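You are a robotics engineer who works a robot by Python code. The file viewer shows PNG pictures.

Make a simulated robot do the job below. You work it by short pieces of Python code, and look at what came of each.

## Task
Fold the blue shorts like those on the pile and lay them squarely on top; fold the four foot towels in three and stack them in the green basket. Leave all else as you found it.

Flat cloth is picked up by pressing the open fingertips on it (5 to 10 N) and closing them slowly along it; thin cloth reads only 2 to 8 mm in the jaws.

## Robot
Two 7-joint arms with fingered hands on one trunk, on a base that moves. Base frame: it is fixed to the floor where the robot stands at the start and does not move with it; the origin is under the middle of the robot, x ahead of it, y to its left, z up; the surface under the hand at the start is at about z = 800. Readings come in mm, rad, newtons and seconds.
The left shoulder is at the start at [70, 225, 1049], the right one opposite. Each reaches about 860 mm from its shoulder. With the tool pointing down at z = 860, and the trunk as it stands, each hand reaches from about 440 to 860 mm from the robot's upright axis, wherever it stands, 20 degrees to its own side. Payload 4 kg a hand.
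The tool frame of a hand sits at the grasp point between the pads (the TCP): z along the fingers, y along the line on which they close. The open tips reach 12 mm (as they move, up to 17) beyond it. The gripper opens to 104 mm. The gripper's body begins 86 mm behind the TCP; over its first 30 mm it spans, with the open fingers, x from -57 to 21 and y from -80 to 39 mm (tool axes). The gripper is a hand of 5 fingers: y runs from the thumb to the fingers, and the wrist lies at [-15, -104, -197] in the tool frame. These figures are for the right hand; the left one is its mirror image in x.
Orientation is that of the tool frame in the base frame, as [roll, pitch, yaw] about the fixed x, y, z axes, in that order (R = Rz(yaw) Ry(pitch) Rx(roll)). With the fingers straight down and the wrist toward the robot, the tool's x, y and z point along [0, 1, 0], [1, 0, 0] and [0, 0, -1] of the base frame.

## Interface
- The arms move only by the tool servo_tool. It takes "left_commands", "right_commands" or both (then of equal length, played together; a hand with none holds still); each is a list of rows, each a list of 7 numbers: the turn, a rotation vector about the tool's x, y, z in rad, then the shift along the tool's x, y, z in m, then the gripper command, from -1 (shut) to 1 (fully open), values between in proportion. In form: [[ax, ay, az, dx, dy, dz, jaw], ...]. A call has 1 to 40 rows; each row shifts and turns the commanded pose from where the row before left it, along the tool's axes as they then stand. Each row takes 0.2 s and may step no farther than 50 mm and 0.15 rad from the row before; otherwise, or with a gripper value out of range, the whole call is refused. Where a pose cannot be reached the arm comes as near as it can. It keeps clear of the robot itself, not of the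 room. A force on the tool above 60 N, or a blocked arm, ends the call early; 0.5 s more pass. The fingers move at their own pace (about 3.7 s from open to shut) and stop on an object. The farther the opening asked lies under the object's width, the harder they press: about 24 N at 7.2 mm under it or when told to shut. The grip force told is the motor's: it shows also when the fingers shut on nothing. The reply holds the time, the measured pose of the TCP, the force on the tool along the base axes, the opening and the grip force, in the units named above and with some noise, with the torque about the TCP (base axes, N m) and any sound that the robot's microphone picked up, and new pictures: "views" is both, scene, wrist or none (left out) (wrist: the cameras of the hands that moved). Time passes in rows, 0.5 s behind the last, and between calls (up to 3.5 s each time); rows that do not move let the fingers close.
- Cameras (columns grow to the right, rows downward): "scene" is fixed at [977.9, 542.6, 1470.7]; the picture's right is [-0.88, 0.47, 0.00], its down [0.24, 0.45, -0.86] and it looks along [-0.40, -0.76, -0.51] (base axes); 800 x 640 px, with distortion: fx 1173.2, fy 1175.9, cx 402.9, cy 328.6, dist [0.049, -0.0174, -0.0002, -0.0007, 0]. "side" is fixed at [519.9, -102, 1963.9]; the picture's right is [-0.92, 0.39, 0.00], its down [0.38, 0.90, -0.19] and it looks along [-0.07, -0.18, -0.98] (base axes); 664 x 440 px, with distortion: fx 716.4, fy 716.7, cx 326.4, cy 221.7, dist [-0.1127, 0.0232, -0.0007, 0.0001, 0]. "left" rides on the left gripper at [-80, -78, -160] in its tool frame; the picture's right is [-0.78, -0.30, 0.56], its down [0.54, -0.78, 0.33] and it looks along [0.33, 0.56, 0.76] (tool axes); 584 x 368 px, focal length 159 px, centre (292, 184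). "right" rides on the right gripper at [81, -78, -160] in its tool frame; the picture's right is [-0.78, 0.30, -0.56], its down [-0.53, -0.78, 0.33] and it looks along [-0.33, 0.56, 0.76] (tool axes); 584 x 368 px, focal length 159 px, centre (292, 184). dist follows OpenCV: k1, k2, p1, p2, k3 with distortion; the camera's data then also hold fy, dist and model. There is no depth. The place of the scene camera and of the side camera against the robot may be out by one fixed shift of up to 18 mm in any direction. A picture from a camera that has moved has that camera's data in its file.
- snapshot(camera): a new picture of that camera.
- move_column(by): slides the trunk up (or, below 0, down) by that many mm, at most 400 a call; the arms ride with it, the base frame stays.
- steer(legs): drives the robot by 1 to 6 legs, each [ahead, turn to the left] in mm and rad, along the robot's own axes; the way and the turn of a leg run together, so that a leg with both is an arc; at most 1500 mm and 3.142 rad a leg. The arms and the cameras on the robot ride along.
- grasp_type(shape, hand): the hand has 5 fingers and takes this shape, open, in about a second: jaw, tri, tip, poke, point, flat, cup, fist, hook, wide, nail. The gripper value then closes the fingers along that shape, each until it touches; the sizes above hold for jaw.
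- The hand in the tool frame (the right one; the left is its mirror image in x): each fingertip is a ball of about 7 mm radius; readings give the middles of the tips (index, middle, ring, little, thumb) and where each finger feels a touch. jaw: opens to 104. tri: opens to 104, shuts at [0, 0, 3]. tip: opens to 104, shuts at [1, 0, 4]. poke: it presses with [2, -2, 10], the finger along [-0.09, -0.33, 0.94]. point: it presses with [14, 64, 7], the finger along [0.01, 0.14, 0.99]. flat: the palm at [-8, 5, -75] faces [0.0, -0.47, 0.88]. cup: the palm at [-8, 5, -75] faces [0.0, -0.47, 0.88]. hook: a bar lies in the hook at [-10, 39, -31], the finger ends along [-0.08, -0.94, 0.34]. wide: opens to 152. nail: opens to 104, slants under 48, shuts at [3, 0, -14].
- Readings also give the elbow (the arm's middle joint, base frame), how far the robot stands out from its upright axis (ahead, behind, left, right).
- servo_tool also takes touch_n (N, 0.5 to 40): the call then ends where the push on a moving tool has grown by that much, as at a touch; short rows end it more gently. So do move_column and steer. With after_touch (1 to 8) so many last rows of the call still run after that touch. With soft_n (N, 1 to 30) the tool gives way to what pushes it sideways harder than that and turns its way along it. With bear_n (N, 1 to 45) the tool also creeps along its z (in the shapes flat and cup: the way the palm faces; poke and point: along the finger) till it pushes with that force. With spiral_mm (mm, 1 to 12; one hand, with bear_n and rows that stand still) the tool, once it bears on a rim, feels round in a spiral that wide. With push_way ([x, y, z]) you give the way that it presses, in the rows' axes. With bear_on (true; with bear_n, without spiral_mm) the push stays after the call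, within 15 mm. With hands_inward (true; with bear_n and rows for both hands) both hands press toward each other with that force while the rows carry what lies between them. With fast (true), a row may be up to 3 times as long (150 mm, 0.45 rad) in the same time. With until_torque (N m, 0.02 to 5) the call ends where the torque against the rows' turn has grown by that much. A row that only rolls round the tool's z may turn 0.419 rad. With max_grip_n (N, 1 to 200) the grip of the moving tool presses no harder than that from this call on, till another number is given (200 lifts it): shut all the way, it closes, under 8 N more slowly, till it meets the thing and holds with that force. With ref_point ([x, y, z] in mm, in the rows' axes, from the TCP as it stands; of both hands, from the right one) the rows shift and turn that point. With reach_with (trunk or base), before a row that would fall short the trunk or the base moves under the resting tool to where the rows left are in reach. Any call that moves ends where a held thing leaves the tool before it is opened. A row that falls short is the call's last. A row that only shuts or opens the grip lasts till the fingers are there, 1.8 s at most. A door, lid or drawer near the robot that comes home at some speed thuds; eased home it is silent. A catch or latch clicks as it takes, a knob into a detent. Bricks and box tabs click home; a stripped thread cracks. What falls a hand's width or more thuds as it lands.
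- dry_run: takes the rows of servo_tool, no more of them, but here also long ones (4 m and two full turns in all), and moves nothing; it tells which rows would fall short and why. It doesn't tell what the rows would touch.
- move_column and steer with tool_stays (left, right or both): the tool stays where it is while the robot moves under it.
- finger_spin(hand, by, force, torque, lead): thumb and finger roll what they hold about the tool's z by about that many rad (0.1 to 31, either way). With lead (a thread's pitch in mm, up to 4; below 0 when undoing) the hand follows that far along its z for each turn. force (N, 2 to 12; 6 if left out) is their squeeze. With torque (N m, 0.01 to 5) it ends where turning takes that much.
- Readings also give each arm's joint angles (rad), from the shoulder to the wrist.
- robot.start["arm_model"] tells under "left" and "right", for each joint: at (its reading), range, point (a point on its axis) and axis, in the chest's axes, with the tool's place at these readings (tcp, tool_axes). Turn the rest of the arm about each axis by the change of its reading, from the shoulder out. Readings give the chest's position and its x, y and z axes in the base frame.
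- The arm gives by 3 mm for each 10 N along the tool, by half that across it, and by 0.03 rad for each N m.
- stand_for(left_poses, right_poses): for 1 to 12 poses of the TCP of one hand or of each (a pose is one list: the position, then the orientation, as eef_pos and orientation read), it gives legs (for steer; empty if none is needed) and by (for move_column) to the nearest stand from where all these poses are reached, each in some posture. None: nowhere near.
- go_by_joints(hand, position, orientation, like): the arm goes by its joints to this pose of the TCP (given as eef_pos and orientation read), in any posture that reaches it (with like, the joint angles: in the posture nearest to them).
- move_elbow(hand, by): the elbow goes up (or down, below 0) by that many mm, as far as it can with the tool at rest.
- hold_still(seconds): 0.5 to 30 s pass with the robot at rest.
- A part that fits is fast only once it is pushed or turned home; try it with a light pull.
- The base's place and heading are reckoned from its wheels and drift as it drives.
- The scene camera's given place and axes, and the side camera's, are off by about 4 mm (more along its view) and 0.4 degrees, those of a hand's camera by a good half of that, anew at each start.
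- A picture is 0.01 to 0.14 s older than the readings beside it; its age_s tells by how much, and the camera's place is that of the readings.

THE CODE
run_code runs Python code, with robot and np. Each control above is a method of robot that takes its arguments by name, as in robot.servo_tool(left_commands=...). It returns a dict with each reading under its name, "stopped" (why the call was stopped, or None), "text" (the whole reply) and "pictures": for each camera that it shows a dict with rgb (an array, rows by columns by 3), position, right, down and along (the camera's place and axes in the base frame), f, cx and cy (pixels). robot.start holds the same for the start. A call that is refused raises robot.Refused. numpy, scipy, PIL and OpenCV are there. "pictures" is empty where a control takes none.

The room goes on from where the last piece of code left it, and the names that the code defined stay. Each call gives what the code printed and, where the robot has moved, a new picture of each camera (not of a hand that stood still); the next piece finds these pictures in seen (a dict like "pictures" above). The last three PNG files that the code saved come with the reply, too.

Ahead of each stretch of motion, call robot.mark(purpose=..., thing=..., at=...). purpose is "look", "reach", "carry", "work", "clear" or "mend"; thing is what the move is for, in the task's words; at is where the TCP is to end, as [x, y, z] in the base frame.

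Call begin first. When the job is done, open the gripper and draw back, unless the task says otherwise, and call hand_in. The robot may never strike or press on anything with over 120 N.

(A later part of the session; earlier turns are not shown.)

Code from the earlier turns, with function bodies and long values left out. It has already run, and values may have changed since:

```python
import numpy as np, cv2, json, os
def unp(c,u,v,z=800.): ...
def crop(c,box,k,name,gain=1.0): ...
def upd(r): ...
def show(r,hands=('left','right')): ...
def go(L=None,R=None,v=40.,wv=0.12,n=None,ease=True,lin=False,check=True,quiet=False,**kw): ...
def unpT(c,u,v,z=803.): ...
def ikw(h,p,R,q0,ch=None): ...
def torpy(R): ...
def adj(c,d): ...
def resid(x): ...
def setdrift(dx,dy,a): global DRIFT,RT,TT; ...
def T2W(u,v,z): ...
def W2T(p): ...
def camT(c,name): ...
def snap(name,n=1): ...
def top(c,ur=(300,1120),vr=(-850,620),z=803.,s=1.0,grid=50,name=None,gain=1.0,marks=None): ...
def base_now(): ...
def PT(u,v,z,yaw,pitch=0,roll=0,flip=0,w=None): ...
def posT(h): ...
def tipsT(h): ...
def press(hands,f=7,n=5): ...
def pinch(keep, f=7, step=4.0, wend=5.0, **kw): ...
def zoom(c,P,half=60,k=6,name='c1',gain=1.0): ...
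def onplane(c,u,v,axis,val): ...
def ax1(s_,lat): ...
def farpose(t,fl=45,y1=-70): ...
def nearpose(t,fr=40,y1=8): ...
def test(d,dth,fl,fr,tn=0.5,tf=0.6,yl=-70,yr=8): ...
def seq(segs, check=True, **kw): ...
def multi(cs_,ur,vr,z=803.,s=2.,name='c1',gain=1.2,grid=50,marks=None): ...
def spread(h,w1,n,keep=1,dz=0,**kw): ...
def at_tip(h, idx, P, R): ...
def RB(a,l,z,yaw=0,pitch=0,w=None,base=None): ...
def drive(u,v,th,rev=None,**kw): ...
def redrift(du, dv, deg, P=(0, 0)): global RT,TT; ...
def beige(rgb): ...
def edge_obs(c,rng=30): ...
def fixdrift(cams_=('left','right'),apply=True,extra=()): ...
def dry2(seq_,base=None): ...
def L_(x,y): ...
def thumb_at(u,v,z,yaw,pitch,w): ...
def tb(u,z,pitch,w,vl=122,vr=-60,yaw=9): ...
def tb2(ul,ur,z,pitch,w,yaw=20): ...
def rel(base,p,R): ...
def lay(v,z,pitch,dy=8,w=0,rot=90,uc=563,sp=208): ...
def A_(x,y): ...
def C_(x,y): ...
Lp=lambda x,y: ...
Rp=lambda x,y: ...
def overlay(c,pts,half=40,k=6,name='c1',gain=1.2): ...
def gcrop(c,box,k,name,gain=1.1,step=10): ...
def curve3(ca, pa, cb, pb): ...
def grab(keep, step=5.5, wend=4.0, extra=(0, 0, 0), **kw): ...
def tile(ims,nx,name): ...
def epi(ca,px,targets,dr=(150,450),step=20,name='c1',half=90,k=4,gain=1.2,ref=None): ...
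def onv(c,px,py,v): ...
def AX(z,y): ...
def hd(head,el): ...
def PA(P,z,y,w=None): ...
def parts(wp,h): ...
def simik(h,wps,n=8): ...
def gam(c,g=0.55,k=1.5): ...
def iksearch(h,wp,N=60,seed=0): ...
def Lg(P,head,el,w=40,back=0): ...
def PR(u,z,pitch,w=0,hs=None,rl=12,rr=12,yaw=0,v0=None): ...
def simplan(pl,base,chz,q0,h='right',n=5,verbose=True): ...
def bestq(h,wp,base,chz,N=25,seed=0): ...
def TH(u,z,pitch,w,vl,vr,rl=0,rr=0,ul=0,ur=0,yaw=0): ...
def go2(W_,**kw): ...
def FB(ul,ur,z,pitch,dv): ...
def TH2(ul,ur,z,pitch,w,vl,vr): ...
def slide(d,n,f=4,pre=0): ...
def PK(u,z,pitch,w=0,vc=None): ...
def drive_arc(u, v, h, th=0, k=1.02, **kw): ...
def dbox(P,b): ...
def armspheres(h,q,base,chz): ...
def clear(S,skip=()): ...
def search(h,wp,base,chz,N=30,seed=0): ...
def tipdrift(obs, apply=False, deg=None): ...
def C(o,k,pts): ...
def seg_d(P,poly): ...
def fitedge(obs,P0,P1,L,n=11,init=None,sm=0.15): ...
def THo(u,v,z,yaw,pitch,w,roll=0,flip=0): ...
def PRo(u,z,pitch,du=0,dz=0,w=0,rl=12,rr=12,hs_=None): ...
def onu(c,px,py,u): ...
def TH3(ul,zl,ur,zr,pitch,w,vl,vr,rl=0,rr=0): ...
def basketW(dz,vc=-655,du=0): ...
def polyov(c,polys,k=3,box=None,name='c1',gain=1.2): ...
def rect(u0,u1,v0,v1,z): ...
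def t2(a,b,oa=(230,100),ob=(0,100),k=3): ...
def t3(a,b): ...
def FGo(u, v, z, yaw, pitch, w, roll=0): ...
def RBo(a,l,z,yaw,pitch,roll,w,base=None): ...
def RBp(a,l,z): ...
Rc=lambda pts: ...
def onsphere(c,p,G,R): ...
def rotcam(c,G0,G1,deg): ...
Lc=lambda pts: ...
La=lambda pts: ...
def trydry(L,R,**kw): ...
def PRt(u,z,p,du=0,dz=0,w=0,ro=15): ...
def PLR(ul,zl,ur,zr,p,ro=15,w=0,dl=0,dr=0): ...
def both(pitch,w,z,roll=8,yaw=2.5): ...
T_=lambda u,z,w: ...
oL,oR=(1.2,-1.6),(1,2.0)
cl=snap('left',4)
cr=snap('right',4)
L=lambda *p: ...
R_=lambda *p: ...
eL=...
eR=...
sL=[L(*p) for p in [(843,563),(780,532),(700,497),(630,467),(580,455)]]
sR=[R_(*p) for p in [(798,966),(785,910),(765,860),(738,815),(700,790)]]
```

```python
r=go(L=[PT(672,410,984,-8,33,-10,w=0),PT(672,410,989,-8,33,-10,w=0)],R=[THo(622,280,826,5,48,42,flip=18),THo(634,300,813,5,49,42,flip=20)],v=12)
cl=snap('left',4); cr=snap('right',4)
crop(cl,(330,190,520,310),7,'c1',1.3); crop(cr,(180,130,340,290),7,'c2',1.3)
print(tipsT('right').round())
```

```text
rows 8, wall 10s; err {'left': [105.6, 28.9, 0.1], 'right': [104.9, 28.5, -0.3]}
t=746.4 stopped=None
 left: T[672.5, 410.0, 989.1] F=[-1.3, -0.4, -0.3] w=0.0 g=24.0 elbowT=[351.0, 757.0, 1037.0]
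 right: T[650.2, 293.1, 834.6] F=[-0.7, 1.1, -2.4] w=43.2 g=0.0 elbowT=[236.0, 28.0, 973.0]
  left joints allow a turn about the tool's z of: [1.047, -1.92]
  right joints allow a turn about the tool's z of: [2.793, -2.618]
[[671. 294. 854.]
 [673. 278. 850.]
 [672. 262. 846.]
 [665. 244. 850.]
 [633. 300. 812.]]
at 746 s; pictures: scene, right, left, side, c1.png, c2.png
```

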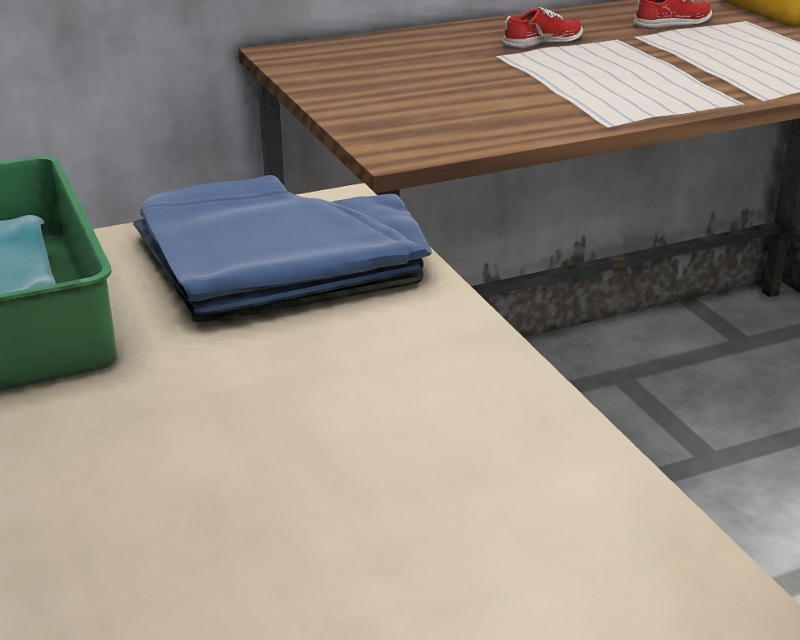

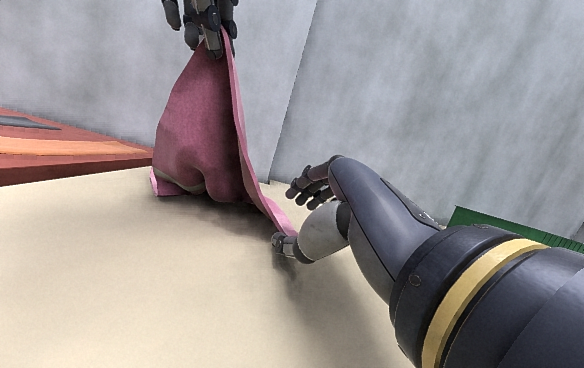

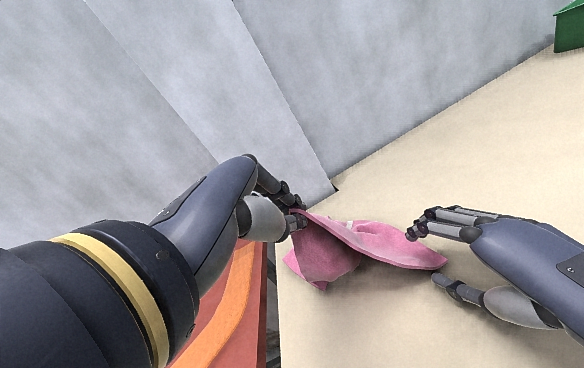

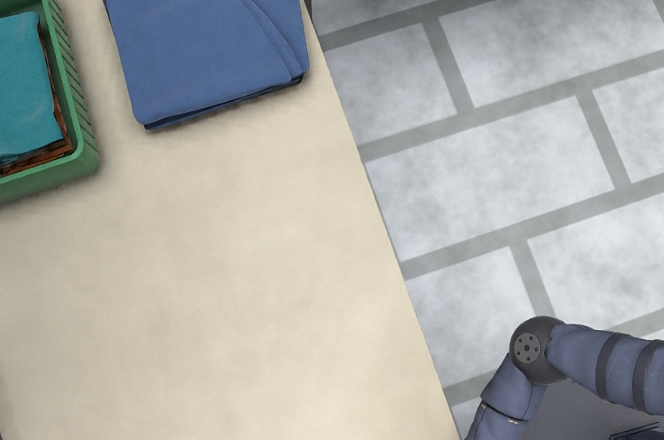

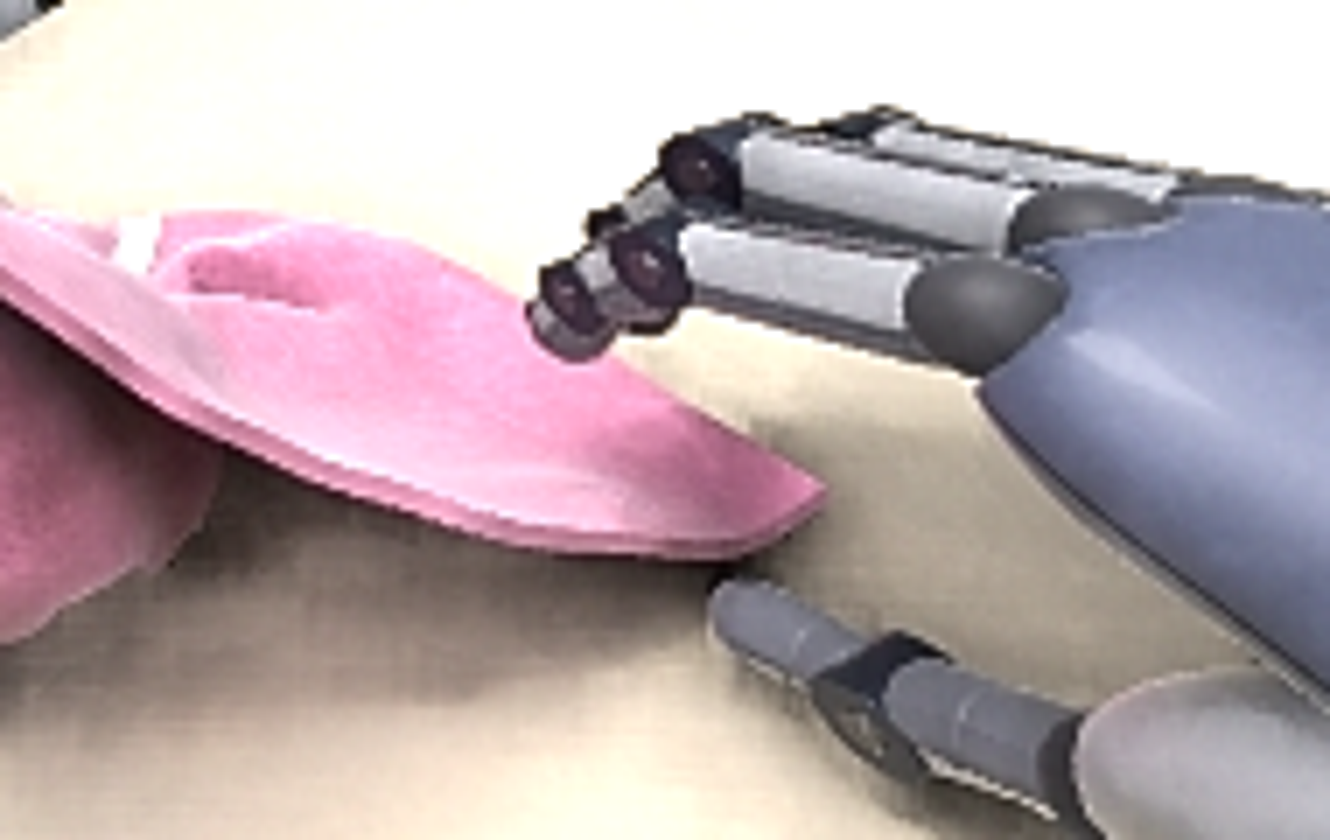

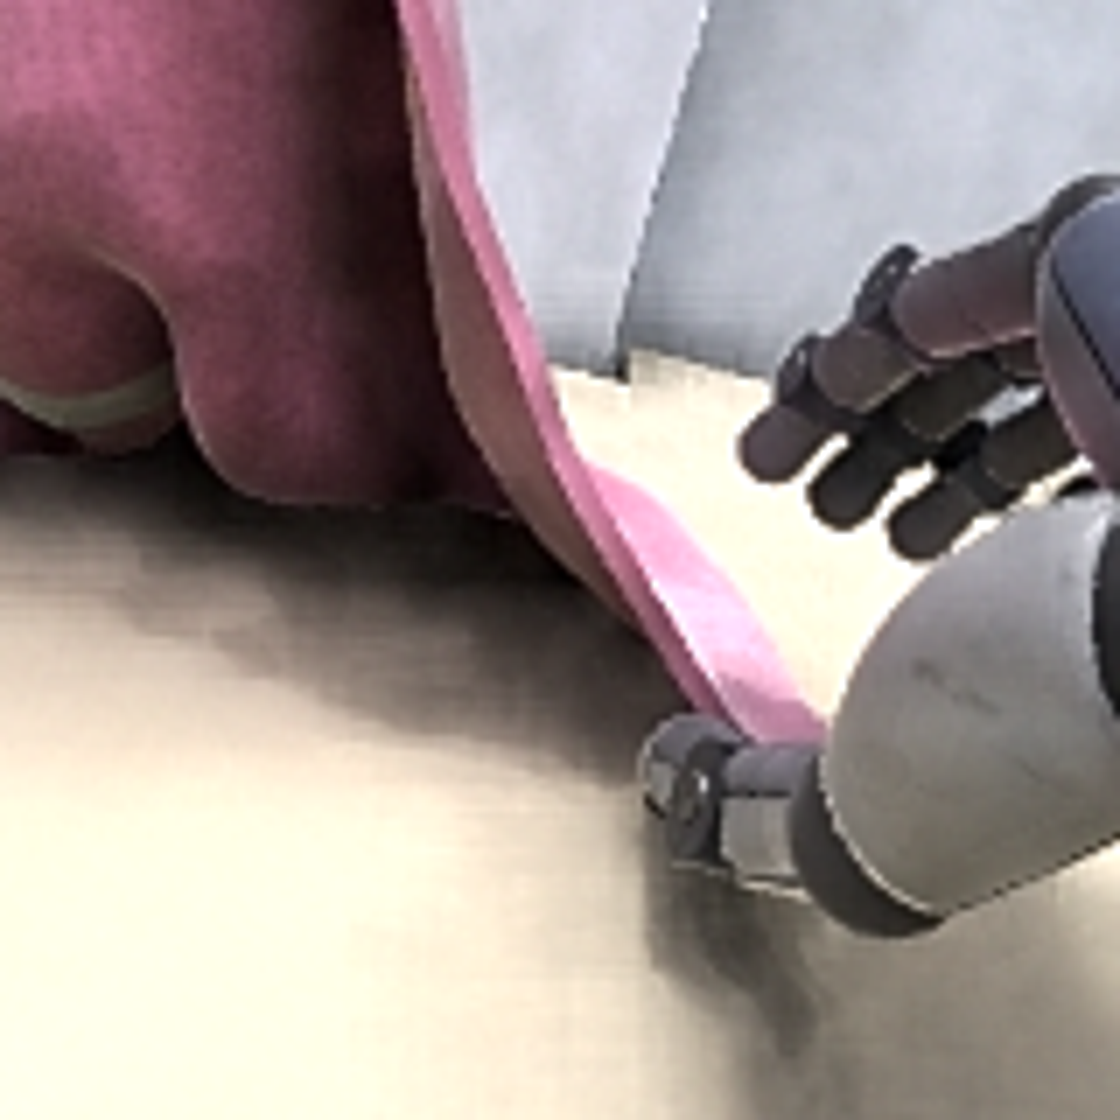

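```python
L=lambda *p:np.array(C((330,190),7,[p])[0])-oL; R_=lambda *p:np.array(C((180,130),7,[p])[0])-oR
eL=[L(*p) for p in [(170,405),(260,447),(350,487),(450,520),(540,542),(640,550),(735,550),(780,525),(825,490)]]
eR=[R_(*p) for p in [(410,0),(450,170),(510,320),(560,440),(610,555),(670,650),(720,720),(750,765)]]
print(curve3(cl,eL,cr,eR))
print([np.round(unp(cl,*p,804)).tolist() for p in eL[-4:]])
print([np.round(unp(cl,*L(*p),804)).tolist() for p in [(700,410),(620,365),(450,260),(350,222)]])
print('thumb',t3(L(740,610),R_(690,760)))
```

```text
[[655.5 370.8 910.9   2.9   0. ]
 [648.7 362.3 898.6   0.   23. ]
 [646.1 351.9 881.5   0.   56. ]
 [643.7 338.9 863.9   0.   91. ]
 [643.6 325.3 845.5   0.1 125. ]
 [645.5 307.3 825.    0.2 162. ]
 [646.8 288.7 807.4   0.1 194. ]
 [648.2 281.5 804.7   7.3 199. ]
 [648.4 276.3 806.5  18.  199. ]]
[[656.0, 301.0, 804.0], [649.0, 287.0, 804.0], [649.0, 277.0, 804.0], [650.0, 265.0, 804.0]]
[[675.0, 268.0, 804.0], [692.0, 272.0, 804.0], [740.0, 279.0, 804.0], [768.0, 290.0, 804.0]]
thumb ([637.1, 298.0, 808.9], 0.4)
at 746 s; pictures: none, as the robot has not moved
```

```python
r=go(R=[THo(638,310,810.5,5,49,42,flip=22),THo(652,311,810,5,49,42,flip=22),THo(670,310,810,5,49,42,flip=22)],v=7)
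cl=snap('left',4); cr=snap('right',4)
crop(cl,(330,190,520,310),7,'c1',1.3); crop(cr,(180,130,340,290),7,'c2',1.3)
print(tipsT('right').round())
```

```text
rows 9, wall 7s; err {'right': [104.6, 28.7, 0.0]}
t=748.4 stopped=None
 right: T[686.0, 302.5, 831.7] F=[-0.7, -0.8, -1.6] w=43.2 g=0.0 elbowT=[258.0, 54.0, 975.0]
  right joints allow a turn about the tool's z of: [2.793, -2.618]
[[707. 302. 851.]
 [709. 287. 846.]
 [708. 271. 842.]
 [701. 253. 845.]
 [669. 310. 809.]]
at 749 s; pictures: scene, right, side, c1.png, c2.png
```

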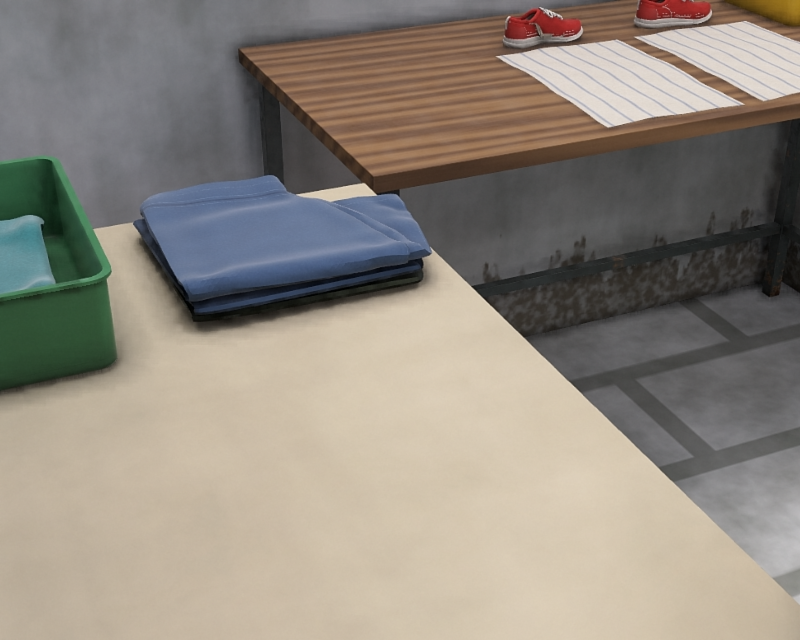

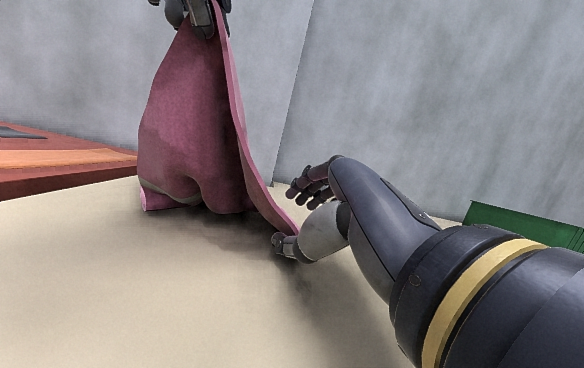

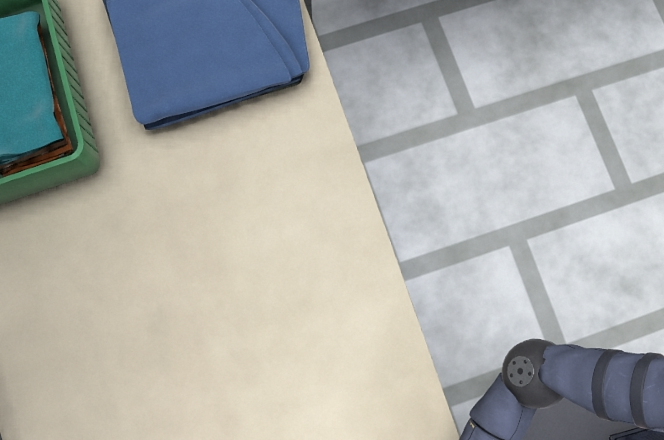

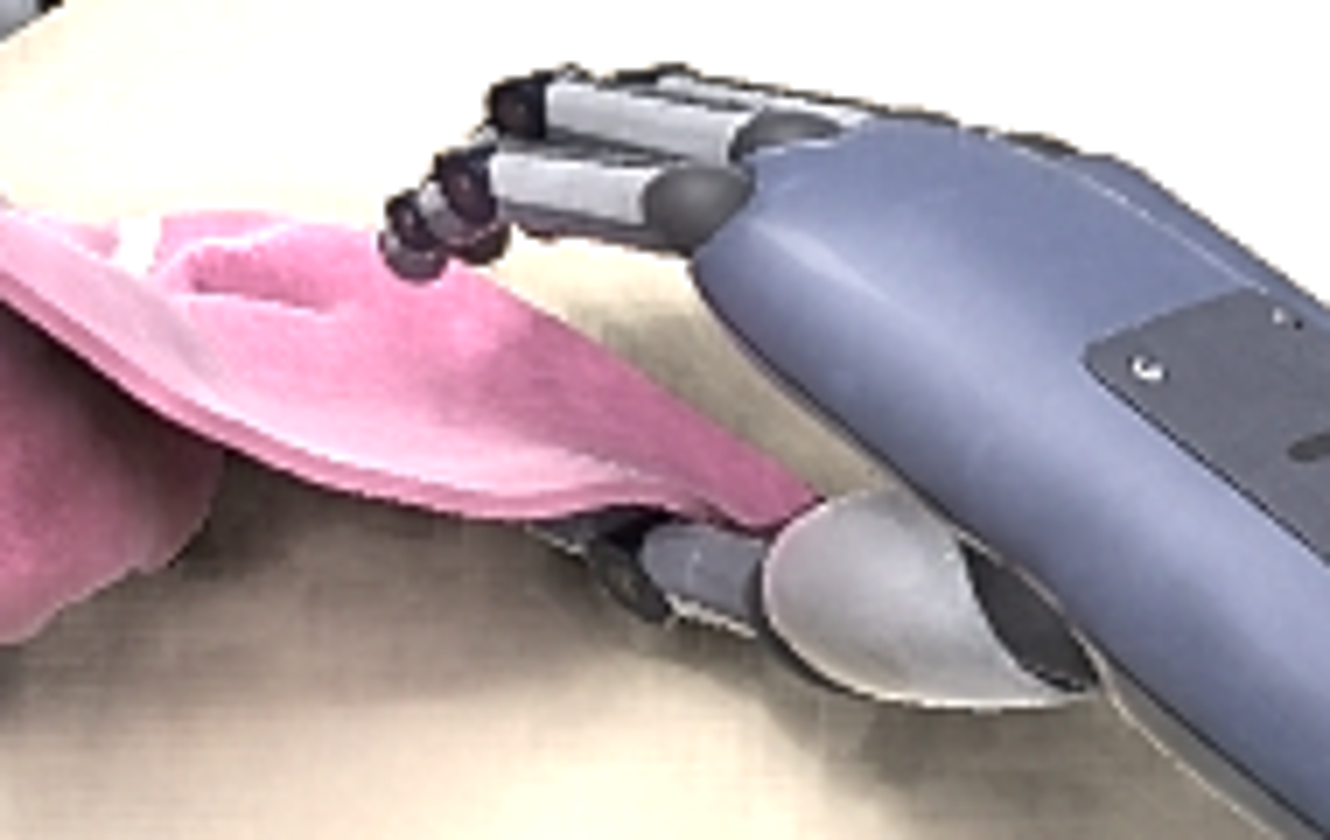

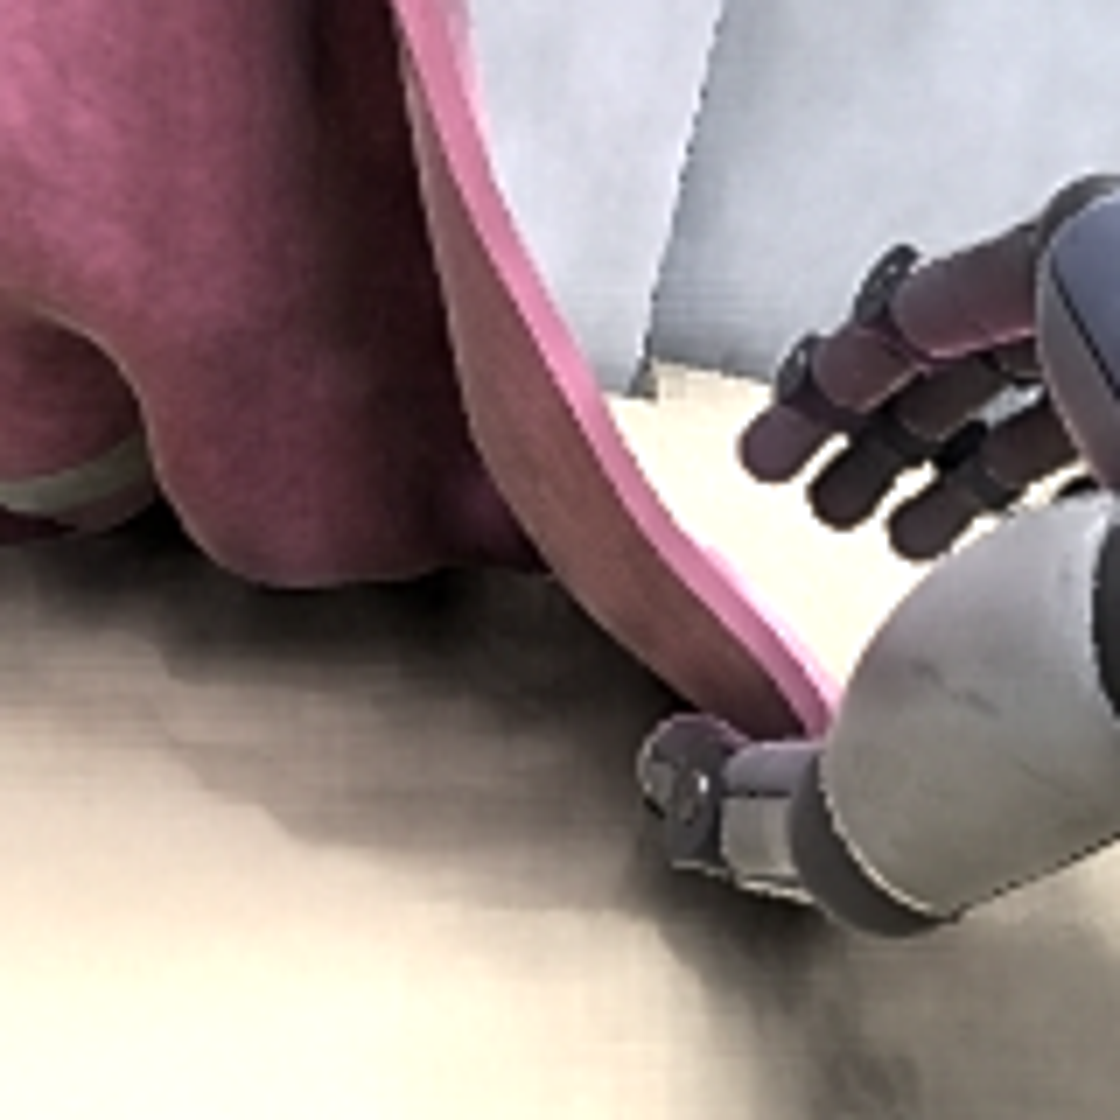

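```python
r=grab({'right':-1},extra=(4,-5,6))
cl=snap('left',4); cr=snap('right',4)
crop(cl,(330,190,520,310),7,'c1',1.3); crop(cr,(180,130,340,290),7,'c2',1.3)
print(tipsT('right').round(), np.linalg.norm(posT('left')-posT('right')))
```

```text
t=750.8 stopped=None
 right: T[677.6, 303.1, 823.8] F=[-1.2, -0.8, -2.5] w=0.0 g=0.0 elbowT=[252.0, 53.0, 971.0]
  right joints allow a turn about the tool's z of: [2.793, -2.618]
wall 10
[[686. 308. 828.]
 [687. 292. 820.]
 [681. 277. 813.]
 [674. 260. 816.]
 [674. 308. 813.]] 197.01459336810566
at 752 s; pictures: scene, right, side, c1.png, c2.png
```

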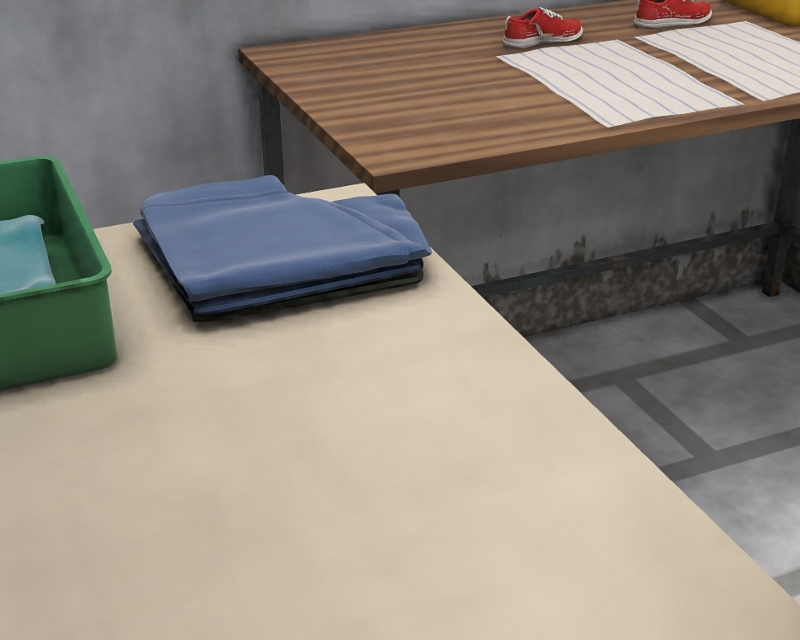

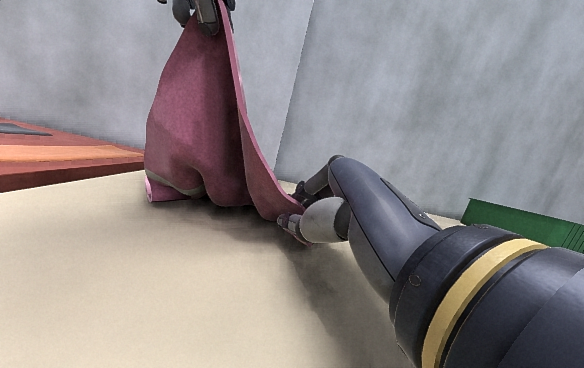

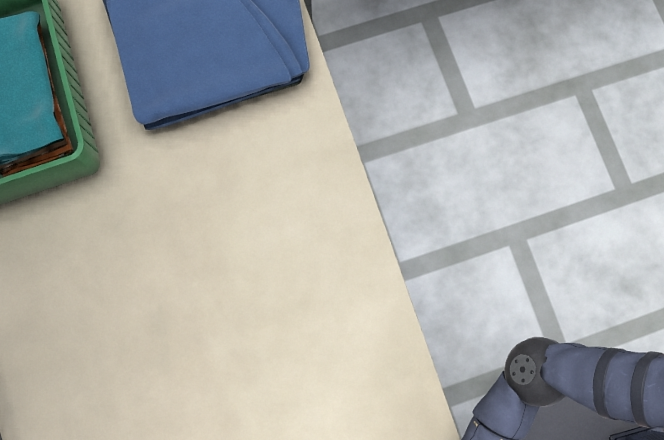

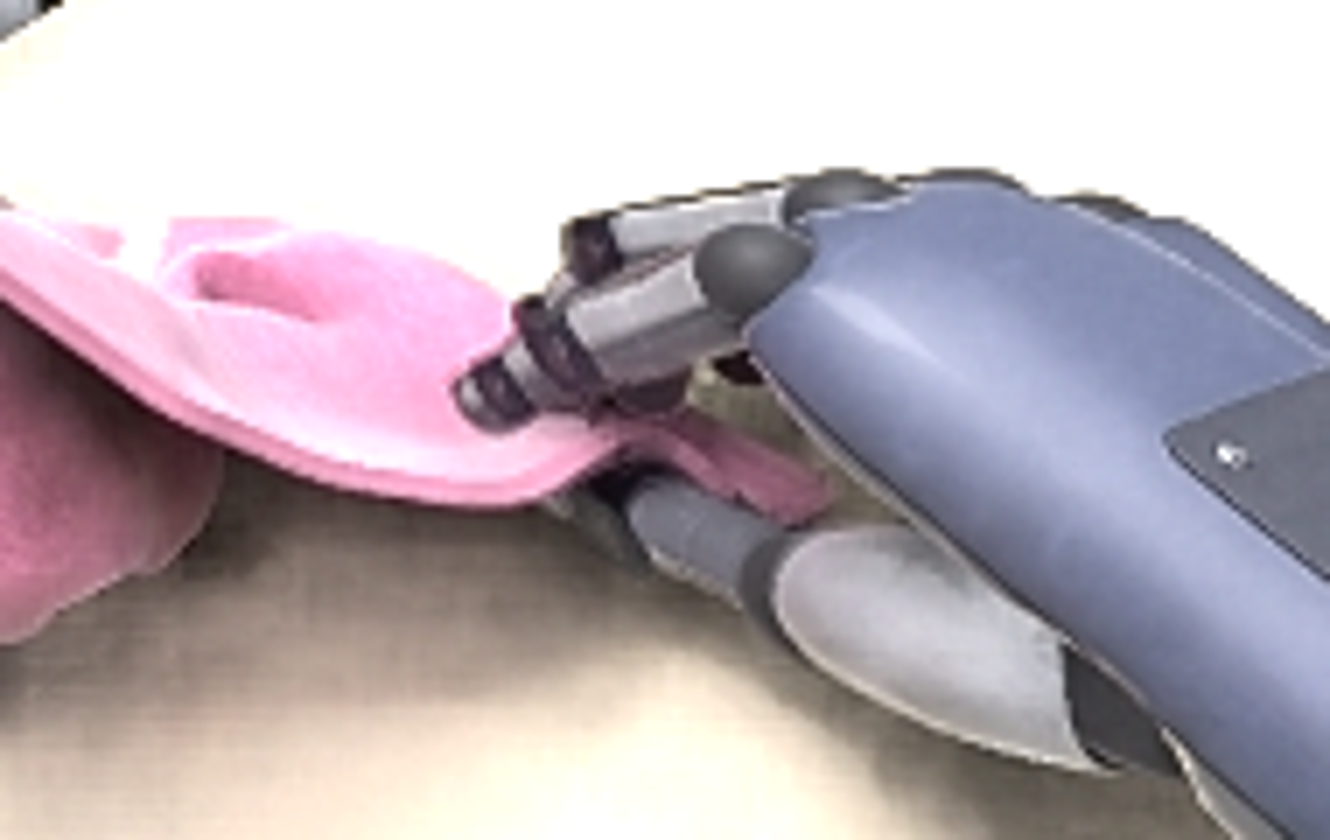

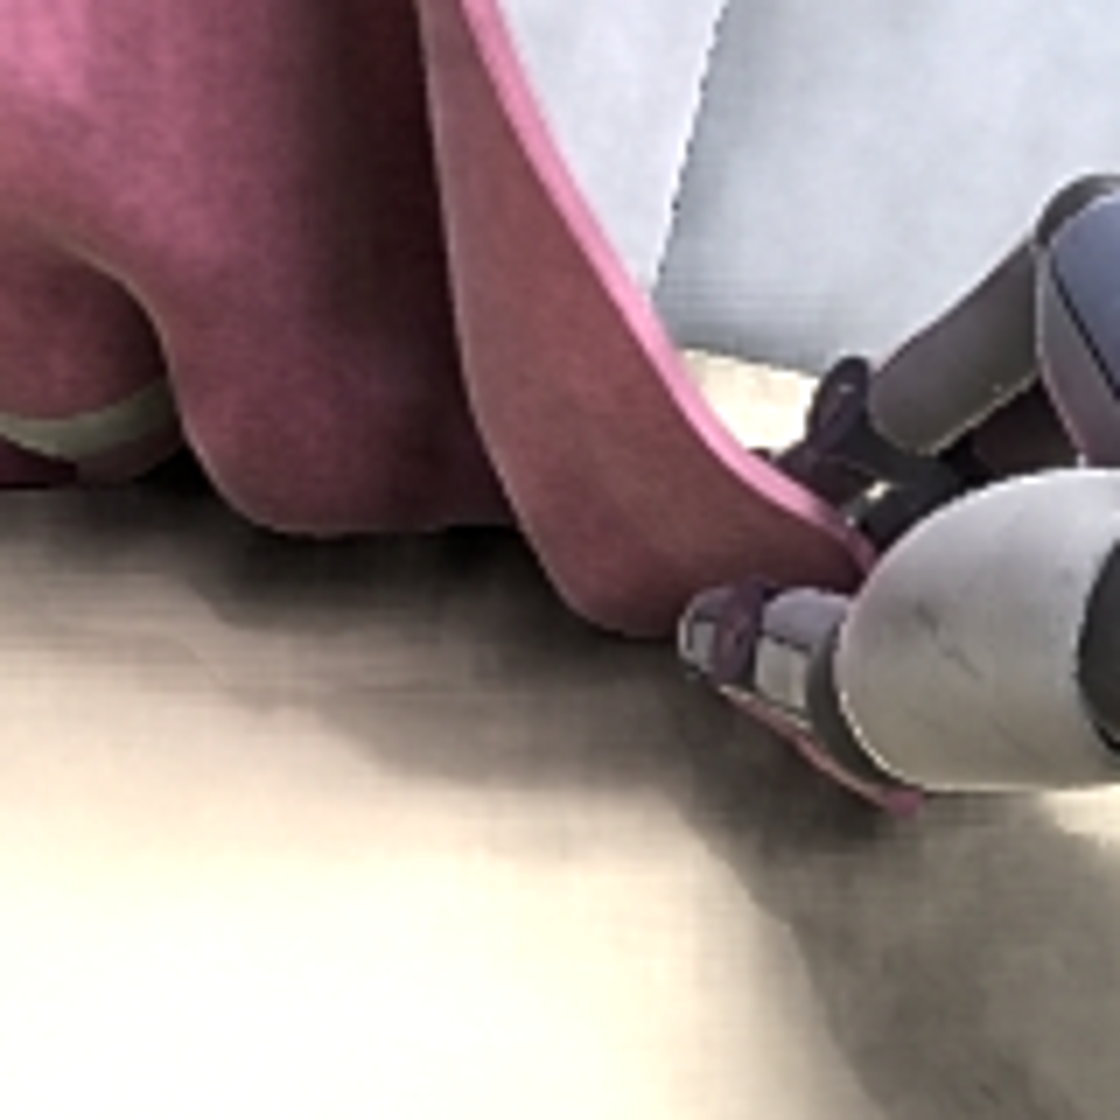

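```python
robot.mark(purpose='work',thing='pink foot towel',at=T2W(630,270,1040).round().tolist())
HS=96.5
W_=[]
for (mu,mv,mz,a,pl,pr,fl,rr) in [(675,357,920,48,33,45,18,3),(668,362,955,30,31,38,10,8),(652,365,1000,12,28,30,3,12),(630,365,1040,0,25,25,0,12)]:
    c_,s_=np.cos(np.radians(a)),np.sin(np.radians(a)); yw=-8*a/57
    W_.append((PT(mu,mv+HS*c_,mz+HS*s_,yw,pl,-12,w=0),PT(mu,mv-HS*c_,mz-HS*s_,5*a/57,pr,rr,fl,w=0)))
print([np.round(W2T(a[0])).tolist() for a,b in W_])
r=go2(W_,v=22)
cl=snap('left',4); cr=snap('right',4)
```

```text
[[675.0, 422.0, 992.0], [668.0, 446.0, 1003.0], [652.0, 459.0, 1020.0], [630.0, 461.0, 1040.0]]
rows 13, wall 17s; err {'left': [105.0, 28.7, 0.1], 'right': [104.8, 29.2, 0.5]}
t=754.9 stopped=None
 left: T[629.9, 461.2, 1040.1] F=[-1.9, 0.0, 1.1] w=0.0 g=23.6 elbowT=[349.0, 791.0, 1067.0]
 right: T[629.8, 268.7, 1040.5] F=[-1.3, -0.7, -1.2] w=0.0 g=24.1 elbowT=[296.0, -53.0, 1171.0]
  left joints allow a turn about the tool's z of: [4.014, -0.873]
  right joints allow a turn about the tool's z of: [2.094, -0.698]
at 755 s; pictures: scene, right, left, side
```

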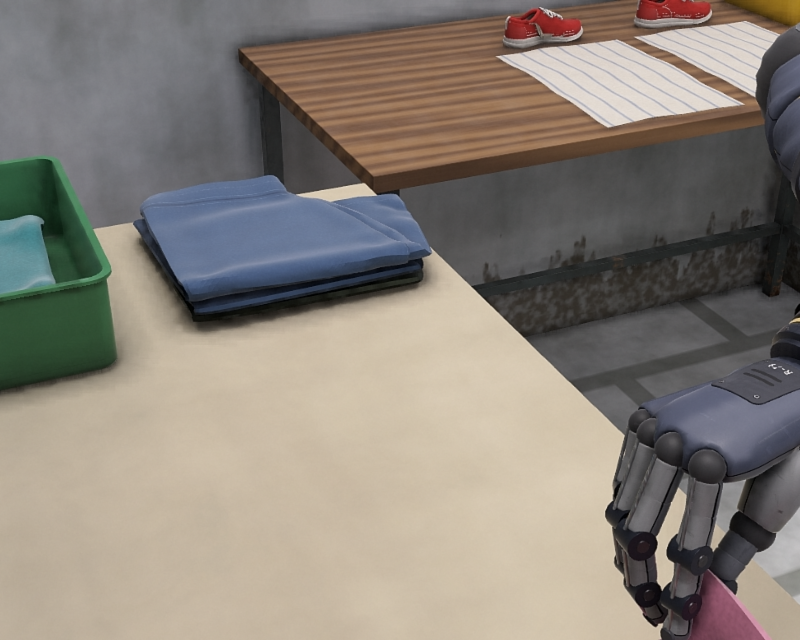

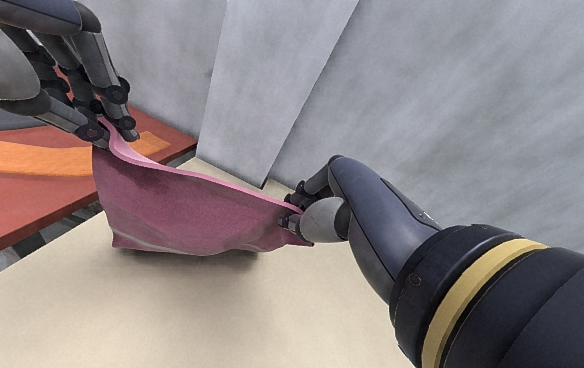

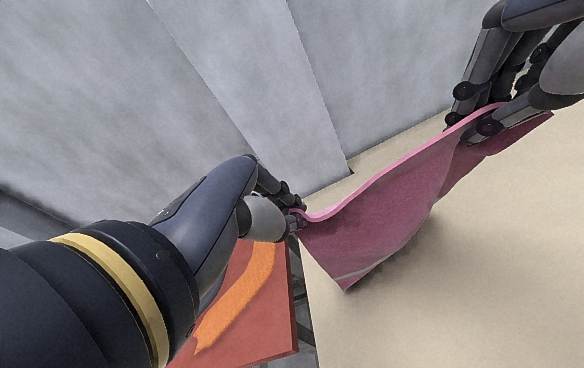

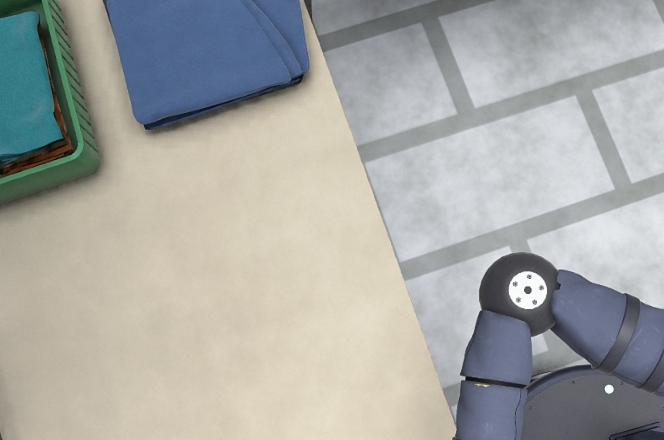

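```python
crop(cl,(270,80,570,300),4.5,'c1',1.4); crop(cr,(60,90,330,270),5,'c2',1.4)
```

```text
at 755 s; pictures: c1.png, c2.png
```

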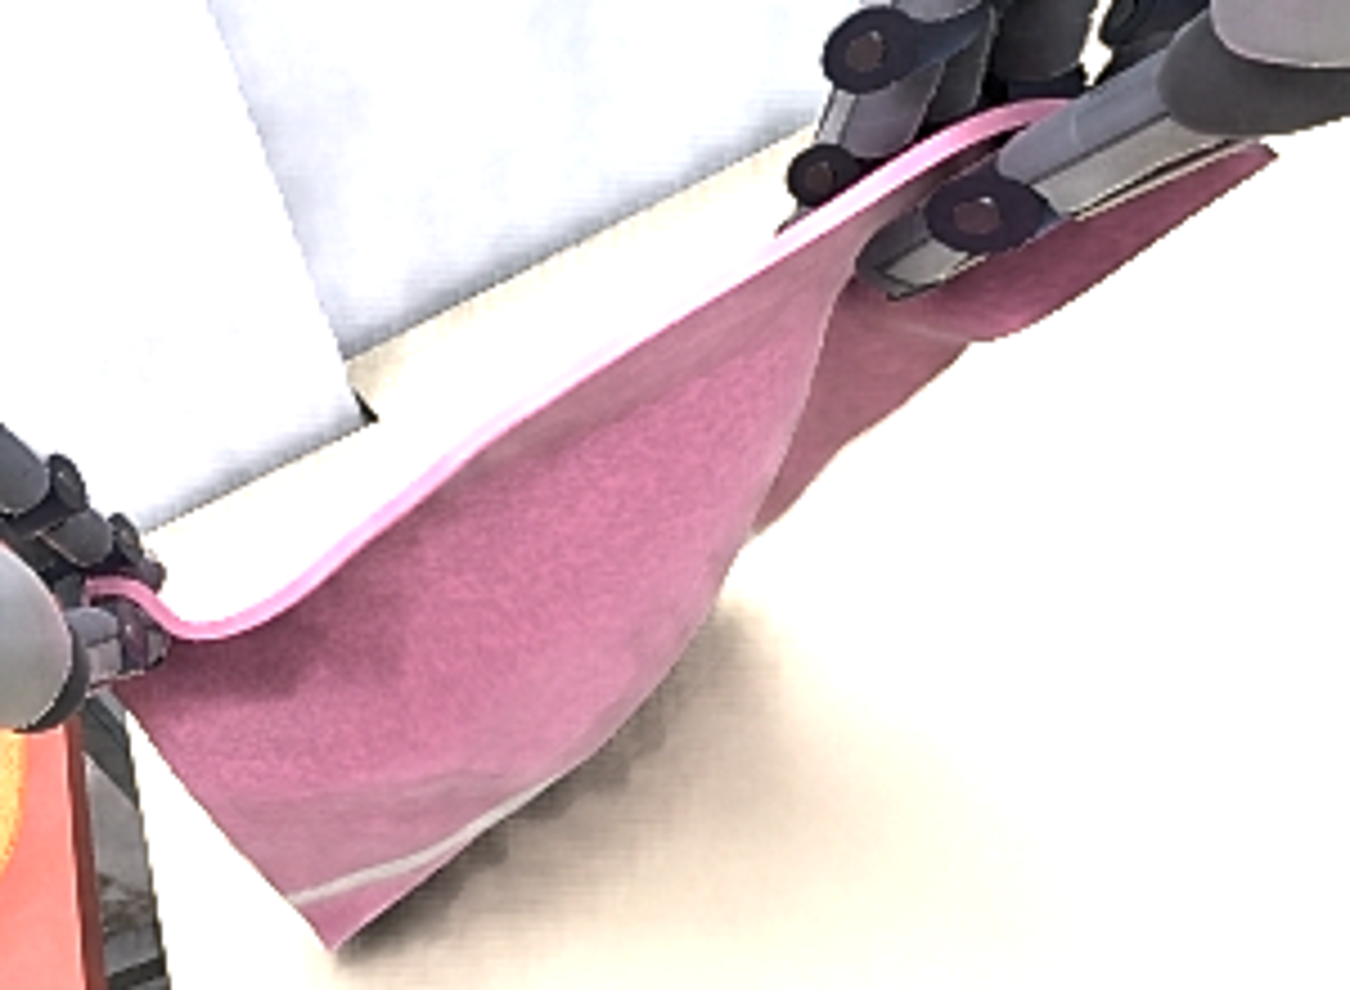

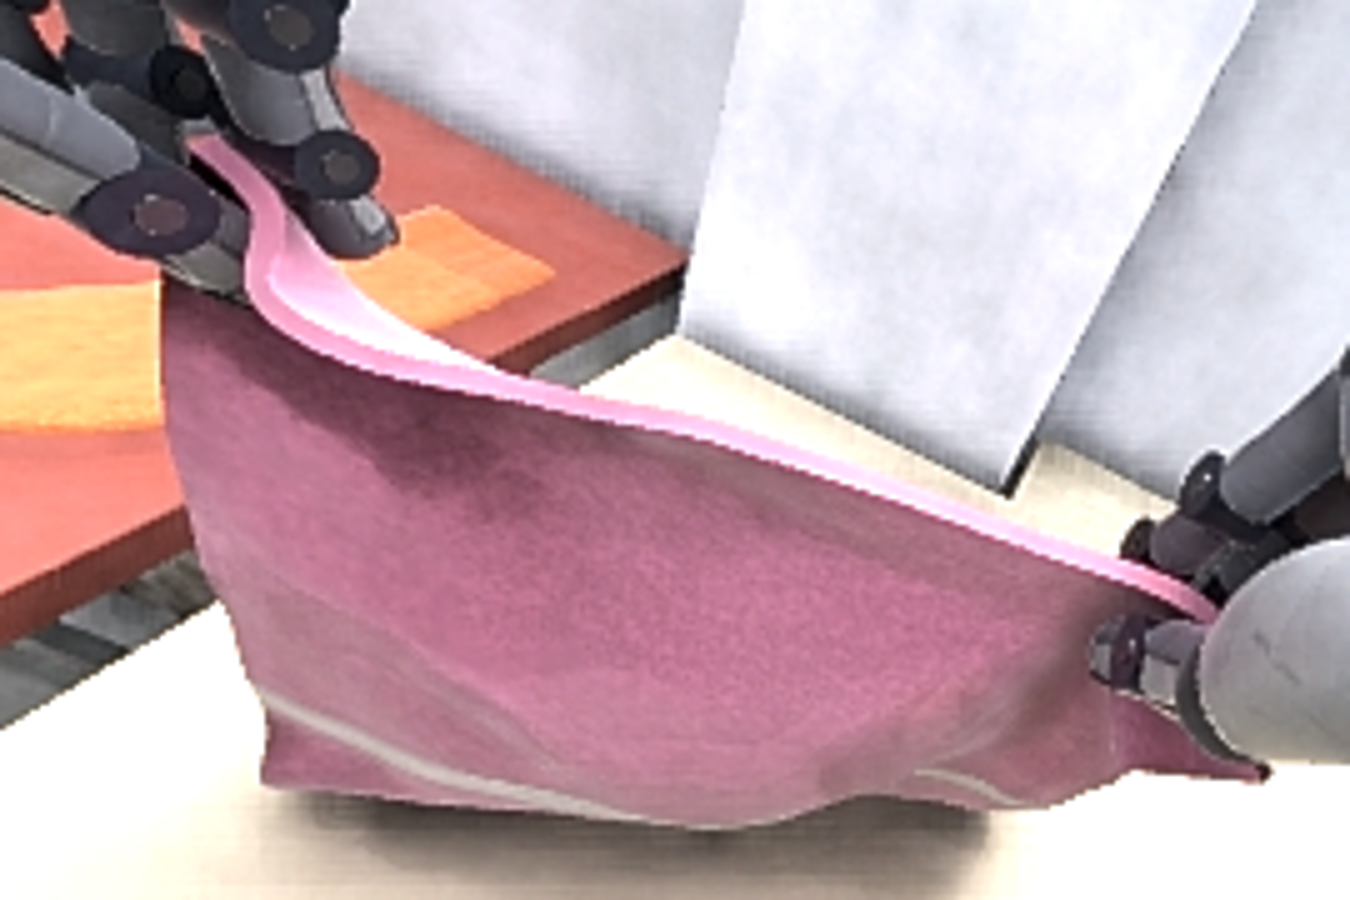

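```python
robot.mark(purpose='carry',thing='pink foot towel',at=T2W(530,358,1240).round().tolist())
HS=99
def PP(mu,mv,z,p,yaw,rl,rr):
    c_,s_=np.cos(np.radians(yaw)),np.sin(np.radians(yaw))
    return (PT(mu-HS*s_,mv+HS*c_,z,yaw,p,-rl,w=0),PT(mu+HS*s_,mv-HS*c_,z,yaw,p,rr,w=0))
r=go2([PP(605,362,1140,16,-2,20,12),PP(535,358,1240,8,-5,24,12)],v=30)
cl=snap('left',4); cr=snap('right',4)
```

```text
rows 10, wall 12s; err {'left': [105.0, 29.0, 0.1], 'right': [104.3, 28.4, -0.7]}
t=757.9 stopped=None
 left: T[543.5, 456.7, 1240.1] F=[-1.9, -1.4, 0.0] w=0.0 g=23.5 elbowT=[394.0, 778.0, 1179.0]
 right: T[525.6, 258.9, 1239.3] F=[-0.8, -0.3, -2.0] w=0.0 g=24.2 elbowT=[285.0, -52.0, 1296.0]
  left joints allow a turn about the tool's z of: [3.665, -2.443]
  right joints allow a turn about the tool's z of: [2.443, -3.491]
at 759 s; pictures: scene, right, left, side
```

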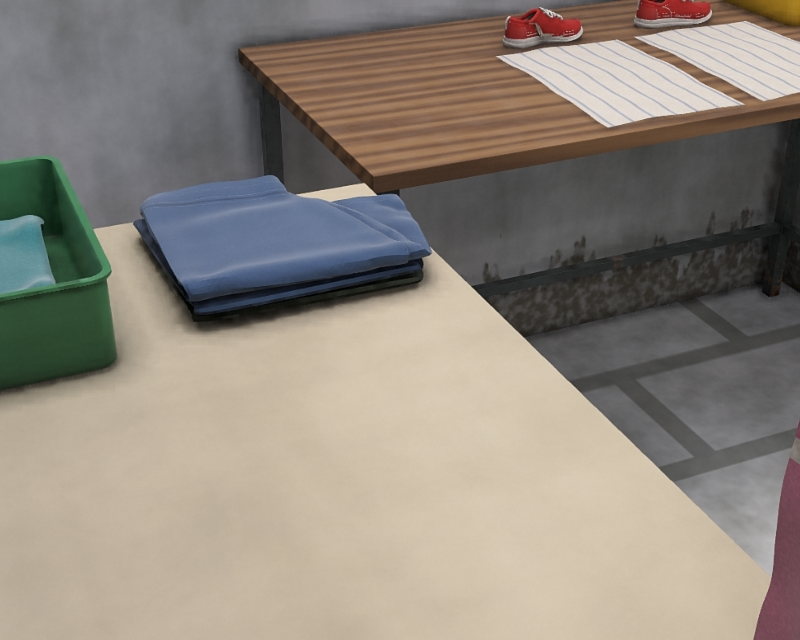

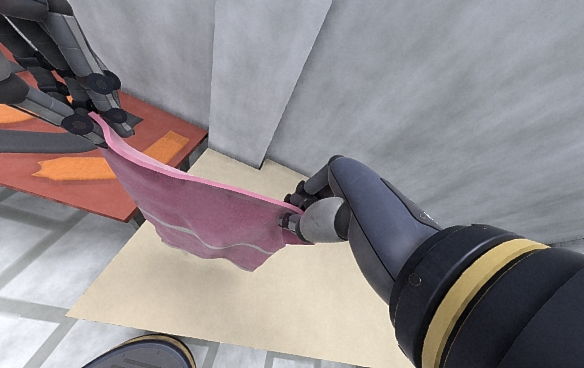

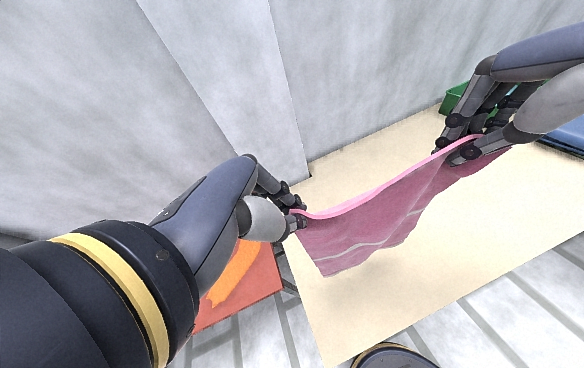

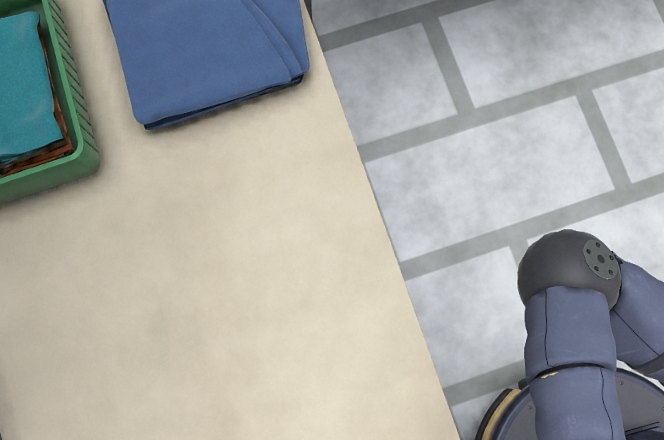

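```python
robot.mark(purpose='carry',thing='pink foot towel',at=T2W(370,-235,1240).round().tolist())
r=drive(-150,-238,0)
fixdrift(apply=False)
```

```text
legs [[0.0, 1.42], [-665.33, 0.0], [0.0, -1.32]] base (np.float64(-139.9), np.float64(-256.4), np.float64(-1.58)) wall 45s
t=769.7 stopped=None
 left: T[386.3, -172.3, 1239.7] F=[-1.9, -2.4, 1.7] w=0.0 g=23.7 elbowT=[216.0, 139.0, 1177.0]
 right: T[381.3, -370.6, 1239.0] F=[-0.7, -0.8, -1.5] w=0.0 g=24.2 elbowT=[161.0, -698.0, 1295.0]
drift [18.13 -1.92  0.04] {0: (124, 0.3), 1: (67, 0.7), 2: (9, 3.3), 3: (16, 0.3), 4: (2, 3.7), 5: (23, 4.4)}
at 771 s; pictures: scene, right, left, side
```

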